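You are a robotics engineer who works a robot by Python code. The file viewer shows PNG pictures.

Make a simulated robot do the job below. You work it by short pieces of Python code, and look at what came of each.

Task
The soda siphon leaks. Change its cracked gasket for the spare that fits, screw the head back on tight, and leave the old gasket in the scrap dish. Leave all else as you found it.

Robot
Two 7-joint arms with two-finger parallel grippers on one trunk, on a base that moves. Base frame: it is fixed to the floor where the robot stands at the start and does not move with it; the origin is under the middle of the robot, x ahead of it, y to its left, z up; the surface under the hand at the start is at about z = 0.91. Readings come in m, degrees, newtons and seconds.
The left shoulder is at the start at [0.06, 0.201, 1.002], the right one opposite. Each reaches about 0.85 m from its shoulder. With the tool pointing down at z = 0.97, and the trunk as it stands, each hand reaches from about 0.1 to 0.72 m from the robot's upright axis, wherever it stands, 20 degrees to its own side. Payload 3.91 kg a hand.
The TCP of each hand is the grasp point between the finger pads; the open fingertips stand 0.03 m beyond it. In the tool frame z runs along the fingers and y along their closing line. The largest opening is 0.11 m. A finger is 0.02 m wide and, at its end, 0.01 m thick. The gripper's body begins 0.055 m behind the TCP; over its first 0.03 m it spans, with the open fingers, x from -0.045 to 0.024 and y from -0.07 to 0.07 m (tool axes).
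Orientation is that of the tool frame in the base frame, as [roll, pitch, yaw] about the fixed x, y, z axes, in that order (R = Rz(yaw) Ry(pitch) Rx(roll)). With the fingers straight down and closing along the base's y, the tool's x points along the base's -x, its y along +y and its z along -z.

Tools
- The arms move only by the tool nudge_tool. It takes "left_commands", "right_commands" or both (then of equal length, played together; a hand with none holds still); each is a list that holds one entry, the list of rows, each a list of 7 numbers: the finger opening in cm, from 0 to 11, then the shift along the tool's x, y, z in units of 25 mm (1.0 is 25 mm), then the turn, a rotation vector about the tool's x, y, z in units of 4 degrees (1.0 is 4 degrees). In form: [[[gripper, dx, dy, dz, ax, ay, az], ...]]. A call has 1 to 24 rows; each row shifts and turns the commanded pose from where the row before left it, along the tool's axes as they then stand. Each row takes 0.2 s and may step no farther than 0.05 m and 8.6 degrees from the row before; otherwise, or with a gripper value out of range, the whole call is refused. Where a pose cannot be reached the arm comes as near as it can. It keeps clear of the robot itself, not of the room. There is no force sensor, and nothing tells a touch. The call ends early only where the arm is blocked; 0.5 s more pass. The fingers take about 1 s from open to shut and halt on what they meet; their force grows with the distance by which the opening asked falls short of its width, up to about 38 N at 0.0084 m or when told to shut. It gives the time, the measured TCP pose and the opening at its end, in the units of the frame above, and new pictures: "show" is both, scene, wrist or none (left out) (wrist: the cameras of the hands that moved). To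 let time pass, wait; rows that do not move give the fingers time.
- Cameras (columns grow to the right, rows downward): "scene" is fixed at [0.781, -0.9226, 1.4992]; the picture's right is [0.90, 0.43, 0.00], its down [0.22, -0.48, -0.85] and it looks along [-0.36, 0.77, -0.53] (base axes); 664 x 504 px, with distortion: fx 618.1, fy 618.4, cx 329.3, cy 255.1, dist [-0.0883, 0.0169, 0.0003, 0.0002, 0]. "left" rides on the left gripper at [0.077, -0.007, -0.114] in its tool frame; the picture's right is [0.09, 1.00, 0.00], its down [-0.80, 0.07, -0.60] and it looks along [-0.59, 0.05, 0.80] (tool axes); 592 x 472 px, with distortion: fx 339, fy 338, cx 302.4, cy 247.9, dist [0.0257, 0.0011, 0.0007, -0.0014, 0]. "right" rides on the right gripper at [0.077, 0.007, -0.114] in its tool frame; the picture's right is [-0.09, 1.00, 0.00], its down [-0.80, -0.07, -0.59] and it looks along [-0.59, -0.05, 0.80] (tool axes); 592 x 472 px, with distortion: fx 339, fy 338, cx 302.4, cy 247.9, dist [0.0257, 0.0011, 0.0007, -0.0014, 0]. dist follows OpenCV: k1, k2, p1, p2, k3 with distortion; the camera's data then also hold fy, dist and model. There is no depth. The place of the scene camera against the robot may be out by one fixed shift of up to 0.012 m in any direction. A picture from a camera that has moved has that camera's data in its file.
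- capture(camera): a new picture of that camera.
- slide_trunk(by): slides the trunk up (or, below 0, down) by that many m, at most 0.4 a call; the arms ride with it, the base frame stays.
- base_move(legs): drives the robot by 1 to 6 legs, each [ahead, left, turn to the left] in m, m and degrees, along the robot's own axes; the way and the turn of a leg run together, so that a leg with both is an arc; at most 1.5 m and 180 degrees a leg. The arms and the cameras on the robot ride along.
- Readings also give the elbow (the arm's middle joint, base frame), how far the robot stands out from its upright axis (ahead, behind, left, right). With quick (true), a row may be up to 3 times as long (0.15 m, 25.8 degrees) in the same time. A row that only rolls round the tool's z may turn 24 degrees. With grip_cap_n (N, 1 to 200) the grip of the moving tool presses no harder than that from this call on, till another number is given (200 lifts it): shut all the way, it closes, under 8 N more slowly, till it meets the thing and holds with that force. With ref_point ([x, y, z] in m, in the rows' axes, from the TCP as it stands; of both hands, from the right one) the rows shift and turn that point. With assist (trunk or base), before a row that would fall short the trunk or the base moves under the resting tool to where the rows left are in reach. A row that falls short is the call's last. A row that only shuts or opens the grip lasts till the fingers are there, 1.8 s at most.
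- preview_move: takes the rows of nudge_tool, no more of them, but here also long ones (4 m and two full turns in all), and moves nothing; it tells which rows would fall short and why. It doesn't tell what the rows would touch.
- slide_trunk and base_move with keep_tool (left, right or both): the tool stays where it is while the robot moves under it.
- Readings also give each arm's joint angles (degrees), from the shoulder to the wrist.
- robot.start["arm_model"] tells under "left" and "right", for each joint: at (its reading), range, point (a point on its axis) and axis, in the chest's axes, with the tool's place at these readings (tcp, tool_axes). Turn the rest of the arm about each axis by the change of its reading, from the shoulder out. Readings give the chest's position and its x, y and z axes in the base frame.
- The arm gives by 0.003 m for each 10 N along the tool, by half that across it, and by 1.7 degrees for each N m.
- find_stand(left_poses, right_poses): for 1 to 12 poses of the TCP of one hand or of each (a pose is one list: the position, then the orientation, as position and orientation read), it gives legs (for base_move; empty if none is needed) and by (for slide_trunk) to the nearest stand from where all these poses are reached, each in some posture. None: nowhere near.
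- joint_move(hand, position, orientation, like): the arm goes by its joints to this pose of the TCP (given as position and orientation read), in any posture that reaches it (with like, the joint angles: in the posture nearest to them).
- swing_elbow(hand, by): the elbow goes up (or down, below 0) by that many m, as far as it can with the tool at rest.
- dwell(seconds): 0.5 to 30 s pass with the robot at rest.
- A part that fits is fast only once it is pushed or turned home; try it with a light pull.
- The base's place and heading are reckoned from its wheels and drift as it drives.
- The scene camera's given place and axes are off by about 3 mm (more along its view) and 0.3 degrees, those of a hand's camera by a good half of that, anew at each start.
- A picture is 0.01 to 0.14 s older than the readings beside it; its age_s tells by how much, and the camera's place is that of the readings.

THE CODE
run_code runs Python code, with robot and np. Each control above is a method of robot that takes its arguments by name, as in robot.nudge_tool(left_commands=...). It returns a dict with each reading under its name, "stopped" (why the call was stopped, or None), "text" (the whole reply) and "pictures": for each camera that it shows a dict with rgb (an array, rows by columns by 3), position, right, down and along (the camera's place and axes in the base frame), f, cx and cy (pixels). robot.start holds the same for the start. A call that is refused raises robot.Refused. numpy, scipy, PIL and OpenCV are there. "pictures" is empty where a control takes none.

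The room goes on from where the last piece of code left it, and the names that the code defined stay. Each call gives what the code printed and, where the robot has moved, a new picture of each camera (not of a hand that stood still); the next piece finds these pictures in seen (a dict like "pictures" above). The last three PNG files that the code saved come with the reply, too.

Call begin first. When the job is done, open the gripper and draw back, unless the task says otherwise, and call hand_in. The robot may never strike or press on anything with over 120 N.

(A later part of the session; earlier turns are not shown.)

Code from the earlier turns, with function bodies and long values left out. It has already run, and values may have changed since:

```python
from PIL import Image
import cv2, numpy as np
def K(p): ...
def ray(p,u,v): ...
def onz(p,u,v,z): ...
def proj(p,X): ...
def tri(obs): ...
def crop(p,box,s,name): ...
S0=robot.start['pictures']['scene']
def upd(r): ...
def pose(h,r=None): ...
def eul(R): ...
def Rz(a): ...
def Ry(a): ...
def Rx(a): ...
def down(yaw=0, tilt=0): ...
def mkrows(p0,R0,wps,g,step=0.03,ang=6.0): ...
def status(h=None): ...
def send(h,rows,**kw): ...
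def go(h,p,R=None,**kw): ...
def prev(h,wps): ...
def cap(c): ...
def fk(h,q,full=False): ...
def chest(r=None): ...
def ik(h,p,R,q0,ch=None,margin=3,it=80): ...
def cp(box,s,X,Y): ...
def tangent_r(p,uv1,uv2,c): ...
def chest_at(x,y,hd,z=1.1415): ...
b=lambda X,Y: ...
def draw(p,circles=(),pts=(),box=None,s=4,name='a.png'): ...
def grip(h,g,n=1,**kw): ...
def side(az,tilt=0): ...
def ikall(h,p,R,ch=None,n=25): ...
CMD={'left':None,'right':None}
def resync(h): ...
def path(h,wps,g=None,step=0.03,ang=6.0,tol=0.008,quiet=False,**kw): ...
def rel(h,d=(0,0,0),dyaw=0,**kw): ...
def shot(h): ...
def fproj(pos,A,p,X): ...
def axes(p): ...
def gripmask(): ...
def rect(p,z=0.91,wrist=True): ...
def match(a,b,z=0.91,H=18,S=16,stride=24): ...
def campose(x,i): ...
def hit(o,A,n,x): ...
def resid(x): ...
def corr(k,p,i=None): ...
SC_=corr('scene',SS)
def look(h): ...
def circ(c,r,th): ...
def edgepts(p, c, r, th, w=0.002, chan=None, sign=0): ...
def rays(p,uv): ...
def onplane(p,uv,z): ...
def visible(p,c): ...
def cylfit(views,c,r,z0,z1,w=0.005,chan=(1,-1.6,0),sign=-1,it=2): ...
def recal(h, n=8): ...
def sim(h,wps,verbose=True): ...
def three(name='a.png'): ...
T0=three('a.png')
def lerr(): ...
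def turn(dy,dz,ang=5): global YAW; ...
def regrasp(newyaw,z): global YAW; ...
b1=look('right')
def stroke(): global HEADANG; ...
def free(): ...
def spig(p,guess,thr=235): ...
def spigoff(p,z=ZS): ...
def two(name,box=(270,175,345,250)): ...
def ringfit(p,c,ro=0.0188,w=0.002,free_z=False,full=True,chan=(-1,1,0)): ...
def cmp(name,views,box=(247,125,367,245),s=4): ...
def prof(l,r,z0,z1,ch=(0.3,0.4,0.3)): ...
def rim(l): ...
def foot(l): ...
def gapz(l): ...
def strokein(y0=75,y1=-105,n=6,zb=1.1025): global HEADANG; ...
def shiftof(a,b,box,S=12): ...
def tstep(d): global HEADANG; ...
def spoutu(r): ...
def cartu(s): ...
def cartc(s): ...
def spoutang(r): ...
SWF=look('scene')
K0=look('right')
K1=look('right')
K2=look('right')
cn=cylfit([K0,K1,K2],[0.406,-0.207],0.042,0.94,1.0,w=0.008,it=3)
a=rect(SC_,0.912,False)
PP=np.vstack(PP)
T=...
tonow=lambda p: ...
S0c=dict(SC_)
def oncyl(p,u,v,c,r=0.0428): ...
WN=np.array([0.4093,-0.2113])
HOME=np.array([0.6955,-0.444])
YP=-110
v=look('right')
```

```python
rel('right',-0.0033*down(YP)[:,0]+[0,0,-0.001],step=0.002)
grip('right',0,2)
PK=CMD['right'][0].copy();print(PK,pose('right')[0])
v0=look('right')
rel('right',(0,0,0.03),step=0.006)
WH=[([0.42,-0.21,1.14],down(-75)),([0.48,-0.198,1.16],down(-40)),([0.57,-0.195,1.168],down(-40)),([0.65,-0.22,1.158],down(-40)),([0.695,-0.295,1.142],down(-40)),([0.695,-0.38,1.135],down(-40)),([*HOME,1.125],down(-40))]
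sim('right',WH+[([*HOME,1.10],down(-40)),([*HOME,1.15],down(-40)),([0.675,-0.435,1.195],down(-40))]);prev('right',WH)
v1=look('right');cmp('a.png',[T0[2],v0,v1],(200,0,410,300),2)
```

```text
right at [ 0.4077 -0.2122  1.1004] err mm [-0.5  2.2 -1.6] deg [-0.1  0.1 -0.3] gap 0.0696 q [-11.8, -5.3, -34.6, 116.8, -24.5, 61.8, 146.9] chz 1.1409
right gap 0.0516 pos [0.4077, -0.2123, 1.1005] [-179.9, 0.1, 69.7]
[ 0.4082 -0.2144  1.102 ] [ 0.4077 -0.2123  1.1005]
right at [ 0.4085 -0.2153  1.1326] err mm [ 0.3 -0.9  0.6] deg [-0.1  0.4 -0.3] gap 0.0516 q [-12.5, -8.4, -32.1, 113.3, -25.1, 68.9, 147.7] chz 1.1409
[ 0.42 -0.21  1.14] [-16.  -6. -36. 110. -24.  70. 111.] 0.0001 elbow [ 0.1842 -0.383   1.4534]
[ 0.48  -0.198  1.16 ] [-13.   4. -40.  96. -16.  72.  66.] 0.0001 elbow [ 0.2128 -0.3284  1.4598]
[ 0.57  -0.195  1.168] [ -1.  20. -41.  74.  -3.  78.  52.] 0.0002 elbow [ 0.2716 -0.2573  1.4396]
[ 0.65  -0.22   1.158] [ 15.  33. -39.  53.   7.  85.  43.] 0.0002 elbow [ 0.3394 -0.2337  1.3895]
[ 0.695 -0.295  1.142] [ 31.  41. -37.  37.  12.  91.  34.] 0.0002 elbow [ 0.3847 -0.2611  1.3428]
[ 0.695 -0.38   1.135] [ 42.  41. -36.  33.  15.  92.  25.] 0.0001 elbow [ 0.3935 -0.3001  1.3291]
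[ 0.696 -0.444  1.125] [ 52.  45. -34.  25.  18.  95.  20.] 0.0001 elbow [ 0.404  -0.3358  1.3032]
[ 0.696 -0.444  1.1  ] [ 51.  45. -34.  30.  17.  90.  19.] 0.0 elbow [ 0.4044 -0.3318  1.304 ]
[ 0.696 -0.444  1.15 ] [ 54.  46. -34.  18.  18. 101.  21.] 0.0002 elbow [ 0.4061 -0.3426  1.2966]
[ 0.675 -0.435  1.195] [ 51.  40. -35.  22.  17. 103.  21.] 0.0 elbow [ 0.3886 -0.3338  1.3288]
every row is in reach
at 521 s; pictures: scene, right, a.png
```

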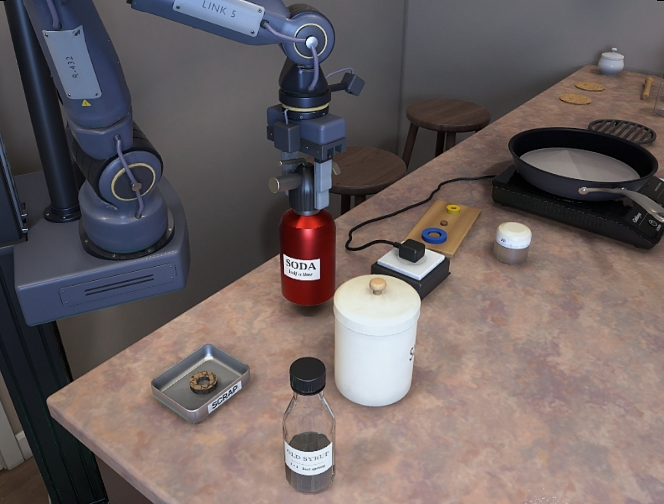

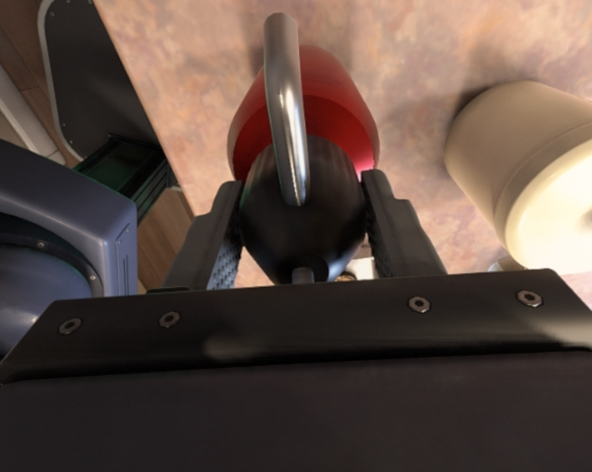

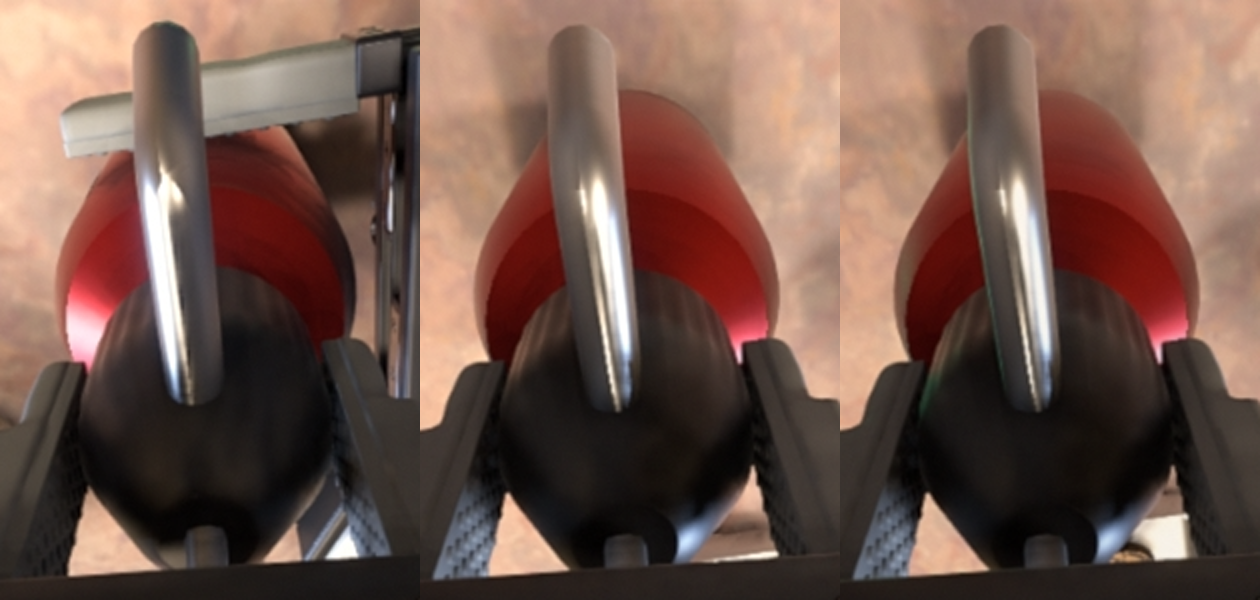

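```python
path('right',WH[:4],step=0.018,ang=5)
path('right',WH[4:],step=0.018)
go('right',[*HOME,1.108],down(-40),step=0.006)
s=look('scene');cmp('a.png',[S0c,s],(380,270,530,504),4)
```

```text
right at [ 0.6517 -0.2196  1.1583] err mm [1.7 0.4 0.3] deg [ 0.1  0.1 -0.1] gap 0.0516 q [14.3, 33.0, -40.9, 53.4, 7.5, 84.9, 41.9] chz 1.1415
right at [ 0.6955 -0.4433  1.1231] err mm [ 0.   0.7 -1.9] deg [ 0.1  0.1 -0.1] gap 0.0516 q [51.4, 43.3, -35.0, 27.9, 17.9, 93.6, 19.0] chz 1.1406
right at [ 0.6963 -0.444   1.1078] err mm [ 0.8  0.  -0.2] deg [ 0.1  0.1 -0.1] gap 0.0516 q [50.9, 43.4, -35.0, 31.0, 17.7, 90.5, 18.7] chz 1.1406
at 532 s; pictures: scene, right, a.png
```

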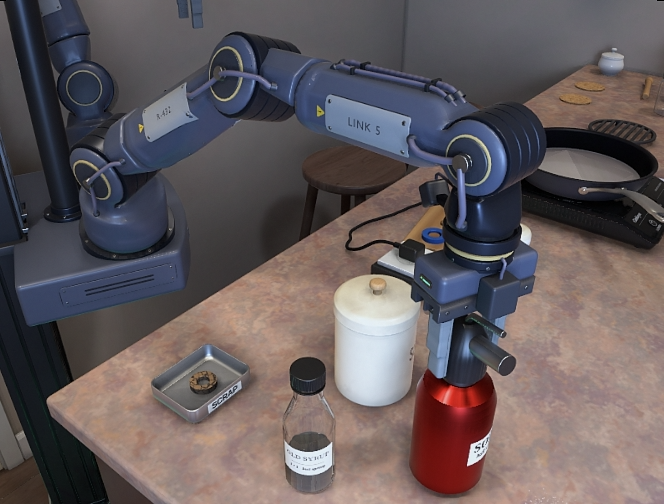

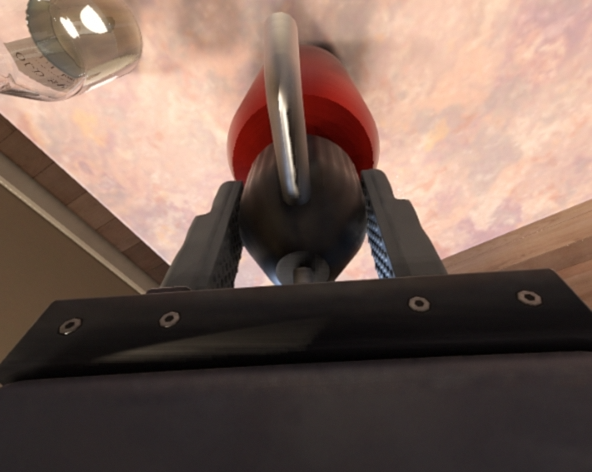

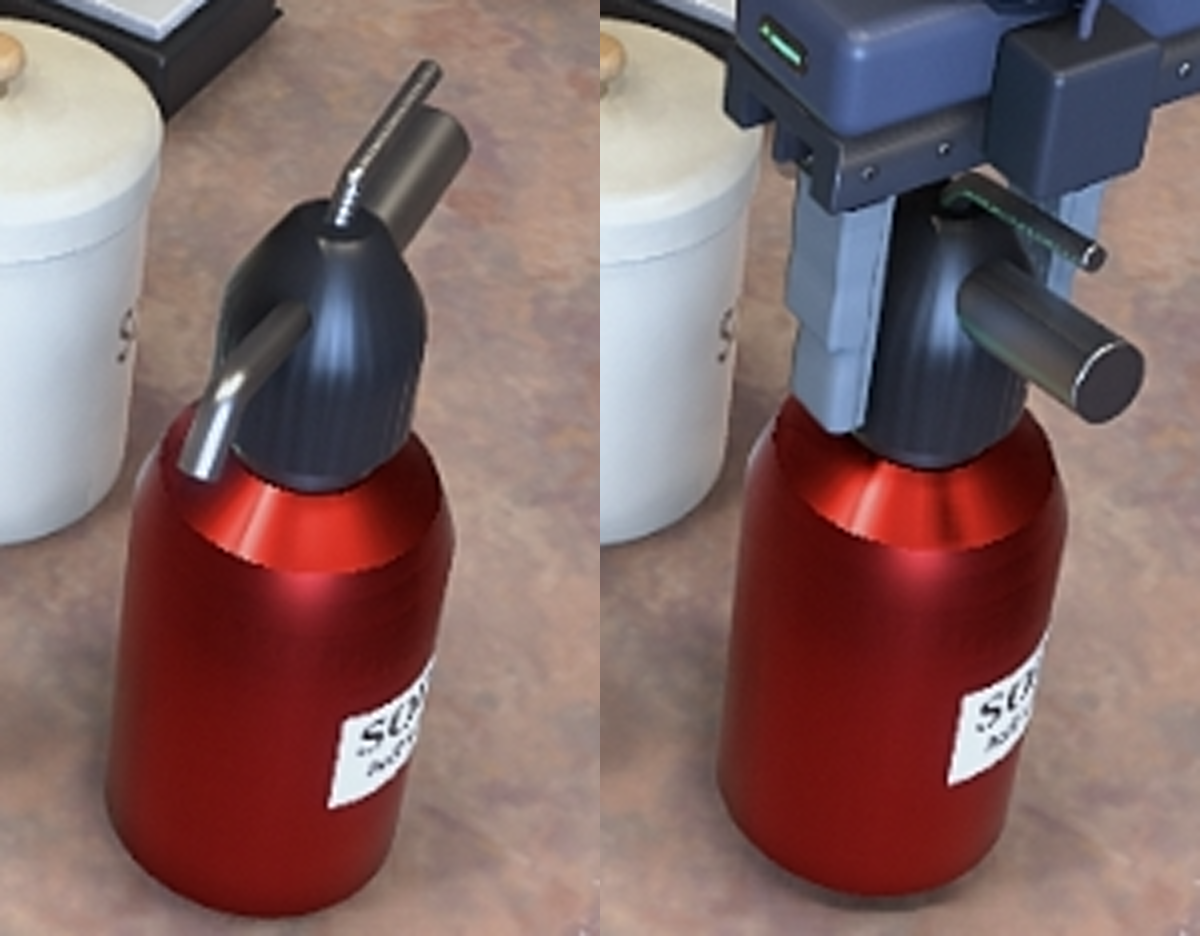

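```python
HP=HOME+[-0.0025,-0.0005]
go('right',[*HP,1.106],down(-43),step=0.002,ang=1.5)
go('right',[*HP,1.0995],down(-43),step=0.002)
grip('right',6.0);grip('right',10.5)
path('right',[([*HP,1.145],down(-43)),([0.672,-0.435,1.195],down(-43))],step=0.012)
go('right',[0.62,-0.42,1.24],down(-43,0),step=0.02)
s=look('scene');cmp('a.png',[S0c,s],(380,270,530,504),4)
```

```text
right at [ 0.6932 -0.4458  1.1045] err mm [ 0.2 -1.3 -1.5] deg [-0.   0.3  0. ] gap 0.0516 q [50.9, 43.4, -35.3, 31.3, 17.9, 90.5, 21.3] chz 1.1406
right at [ 0.6939 -0.4458  1.1015] err mm [ 0.9 -1.3  2. ] deg [-0.1 -0.  -0. ] gap 0.0516 q [50.6, 43.3, -35.3, 32.4, 17.8, 89.4, 21.1] chz 1.1406
right gap 0.0598 pos [0.6935, -0.4446, 1.0988] [-179.8, 0.0, 137.0]
right gap 0.1048 pos [0.6939, -0.4454, 1.0987] [179.8, 0.0, 137.0]
right at [ 0.6722 -0.4375  1.1957] err mm [ 0.2 -2.5  0.7] deg [ 0.  -0.1  0. ] gap 0.1048 q [49.5, 37.4, -35.5, 25.7, 16.1, 101.3, 22.6] chz 1.1405
right at [ 0.6187 -0.4197  1.2384] err mm [-1.3  0.3 -1.6] deg [ 0.1 -0.2  0. ] gap 0.1048 q [36.8, 24.6, -41.8, 43.1, 10.7, 98.0, 22.0] chz 1.1403
at 539 s; pictures: scene, right, a.png
```

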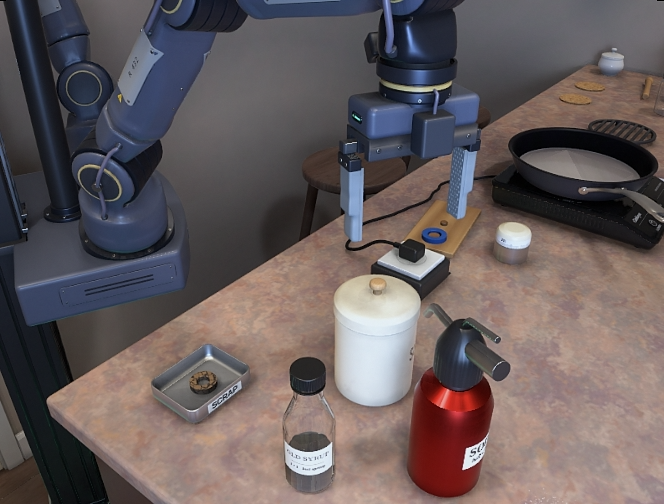

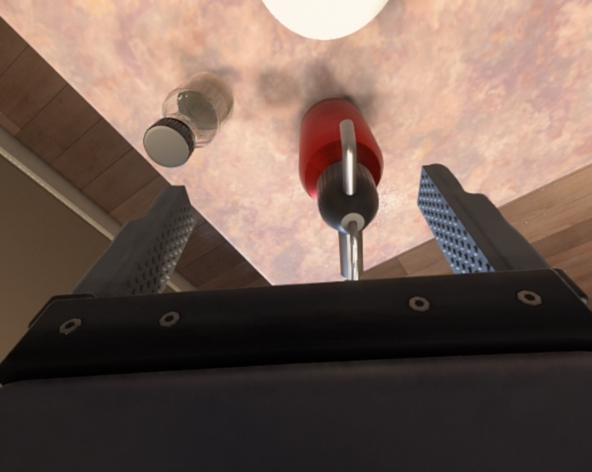

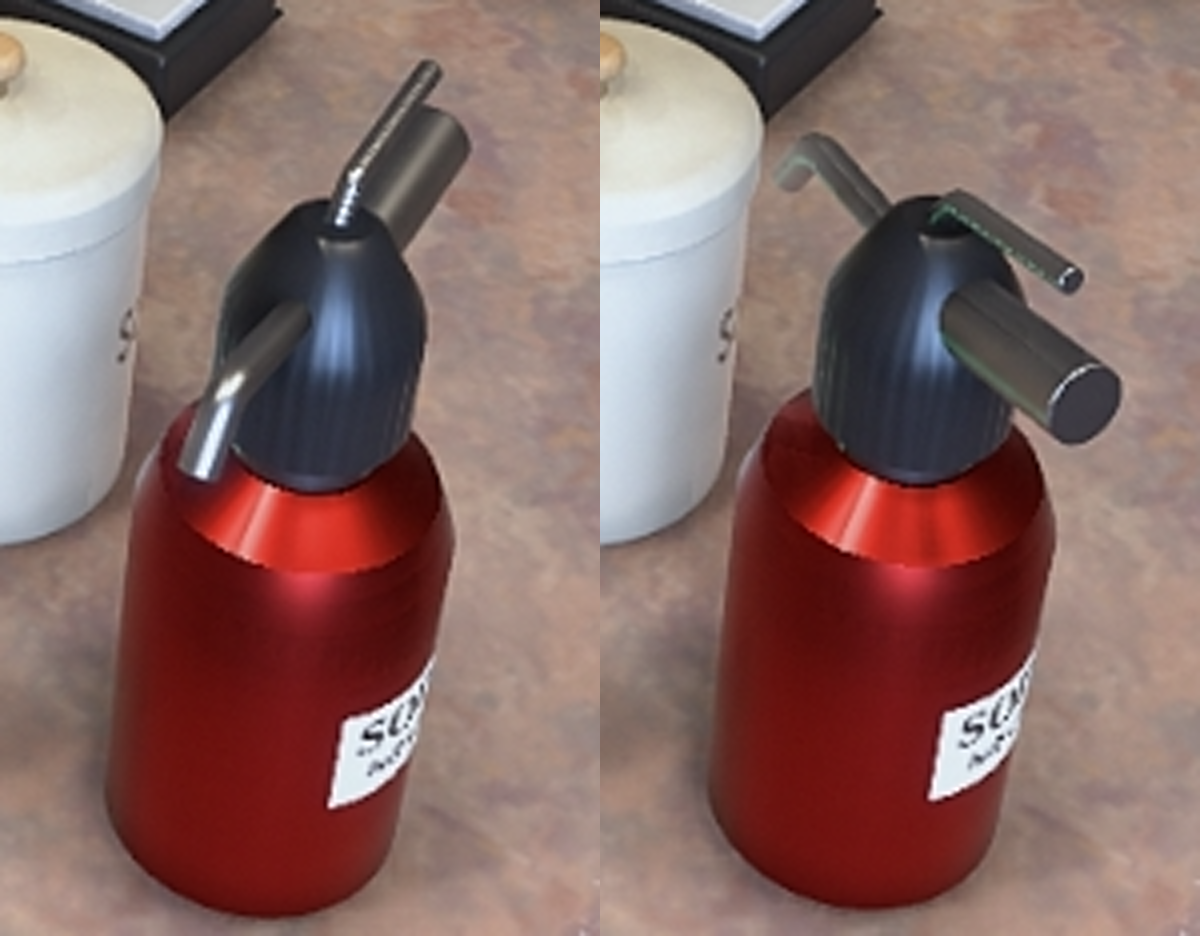

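```python
go('right',[0.36,-0.22,1.32],down(-10),g=11)
upd(robot.dwell(seconds=2))
s=look('scene');fr=look('right')
d=np.abs(cv2.GaussianBlur(s['rgb'].astype(np.float32),(0,0),1)-cv2.GaussianBlur(S0['rgb'].astype(np.float32),(0,0),1)).max(2)
Image.fromarray(np.hstack([s['rgb'],np.repeat(np.clip(d*4,0,255).astype(np.uint8)[...,None],3,2)])).save('a.png');status()
```

```text
right at [ 0.3609 -0.2175  1.3205] err mm [0.9 2.5 0.5] deg [ 0.   0.2 -0.2] gap 0.1099 q [-6.1, -16.4, -5.2, 90.0, -22.3, 105.7, 53.9] chz 1.1413
left pos [-0.0473  0.1725  1.2795] ori [179.7, 0.2, -131.0] gap 0.1099 q [-11.3, -10.5, 11.2, 100.9, -16.8, 96.8, 21.3] elb [-0.3204, 0.0272, 1.4498]
right pos [ 0.361  -0.2174  1.3204] ori [-180.0, -0.2, 169.8] gap 0.1099 q [-6.1, -16.4, -5.2, 90.0, -22.3, 105.7, 53.9] elb [0.144, -0.4249, 1.443]
t 545.2 base [-0.0775, -0.1896, 49.0] chest [-0.0755, -0.1864, 1.1413]
at 545 s; pictures: scene, right, a.png
```

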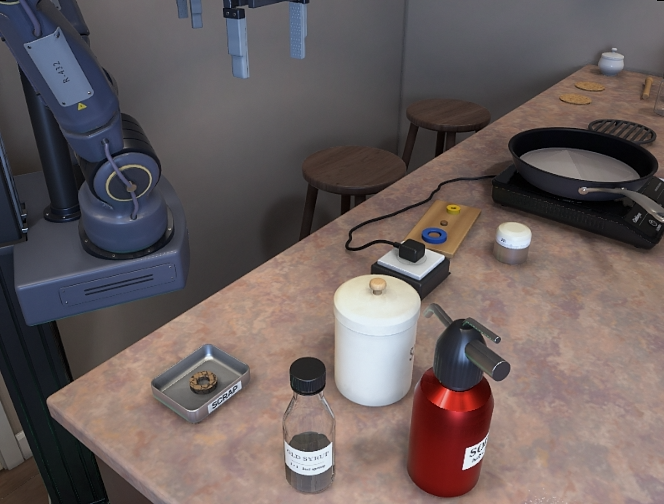

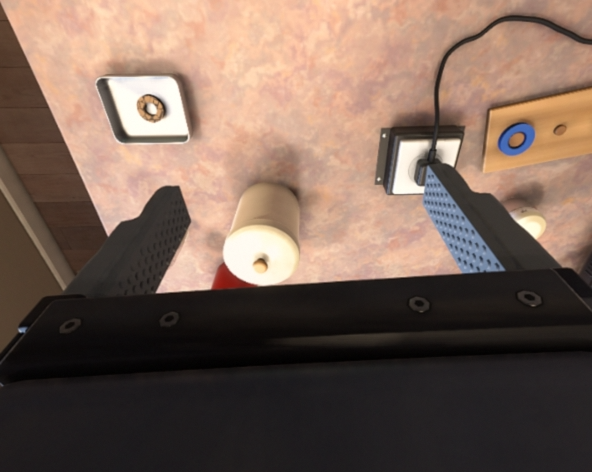

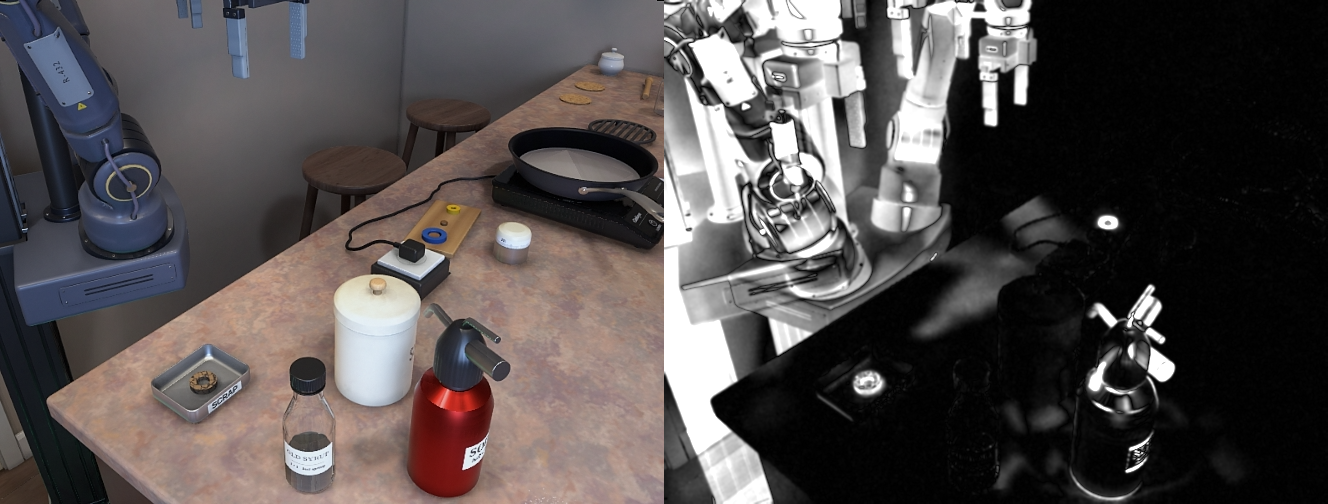

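Request:
hand_in()

```text
Handed in.
```

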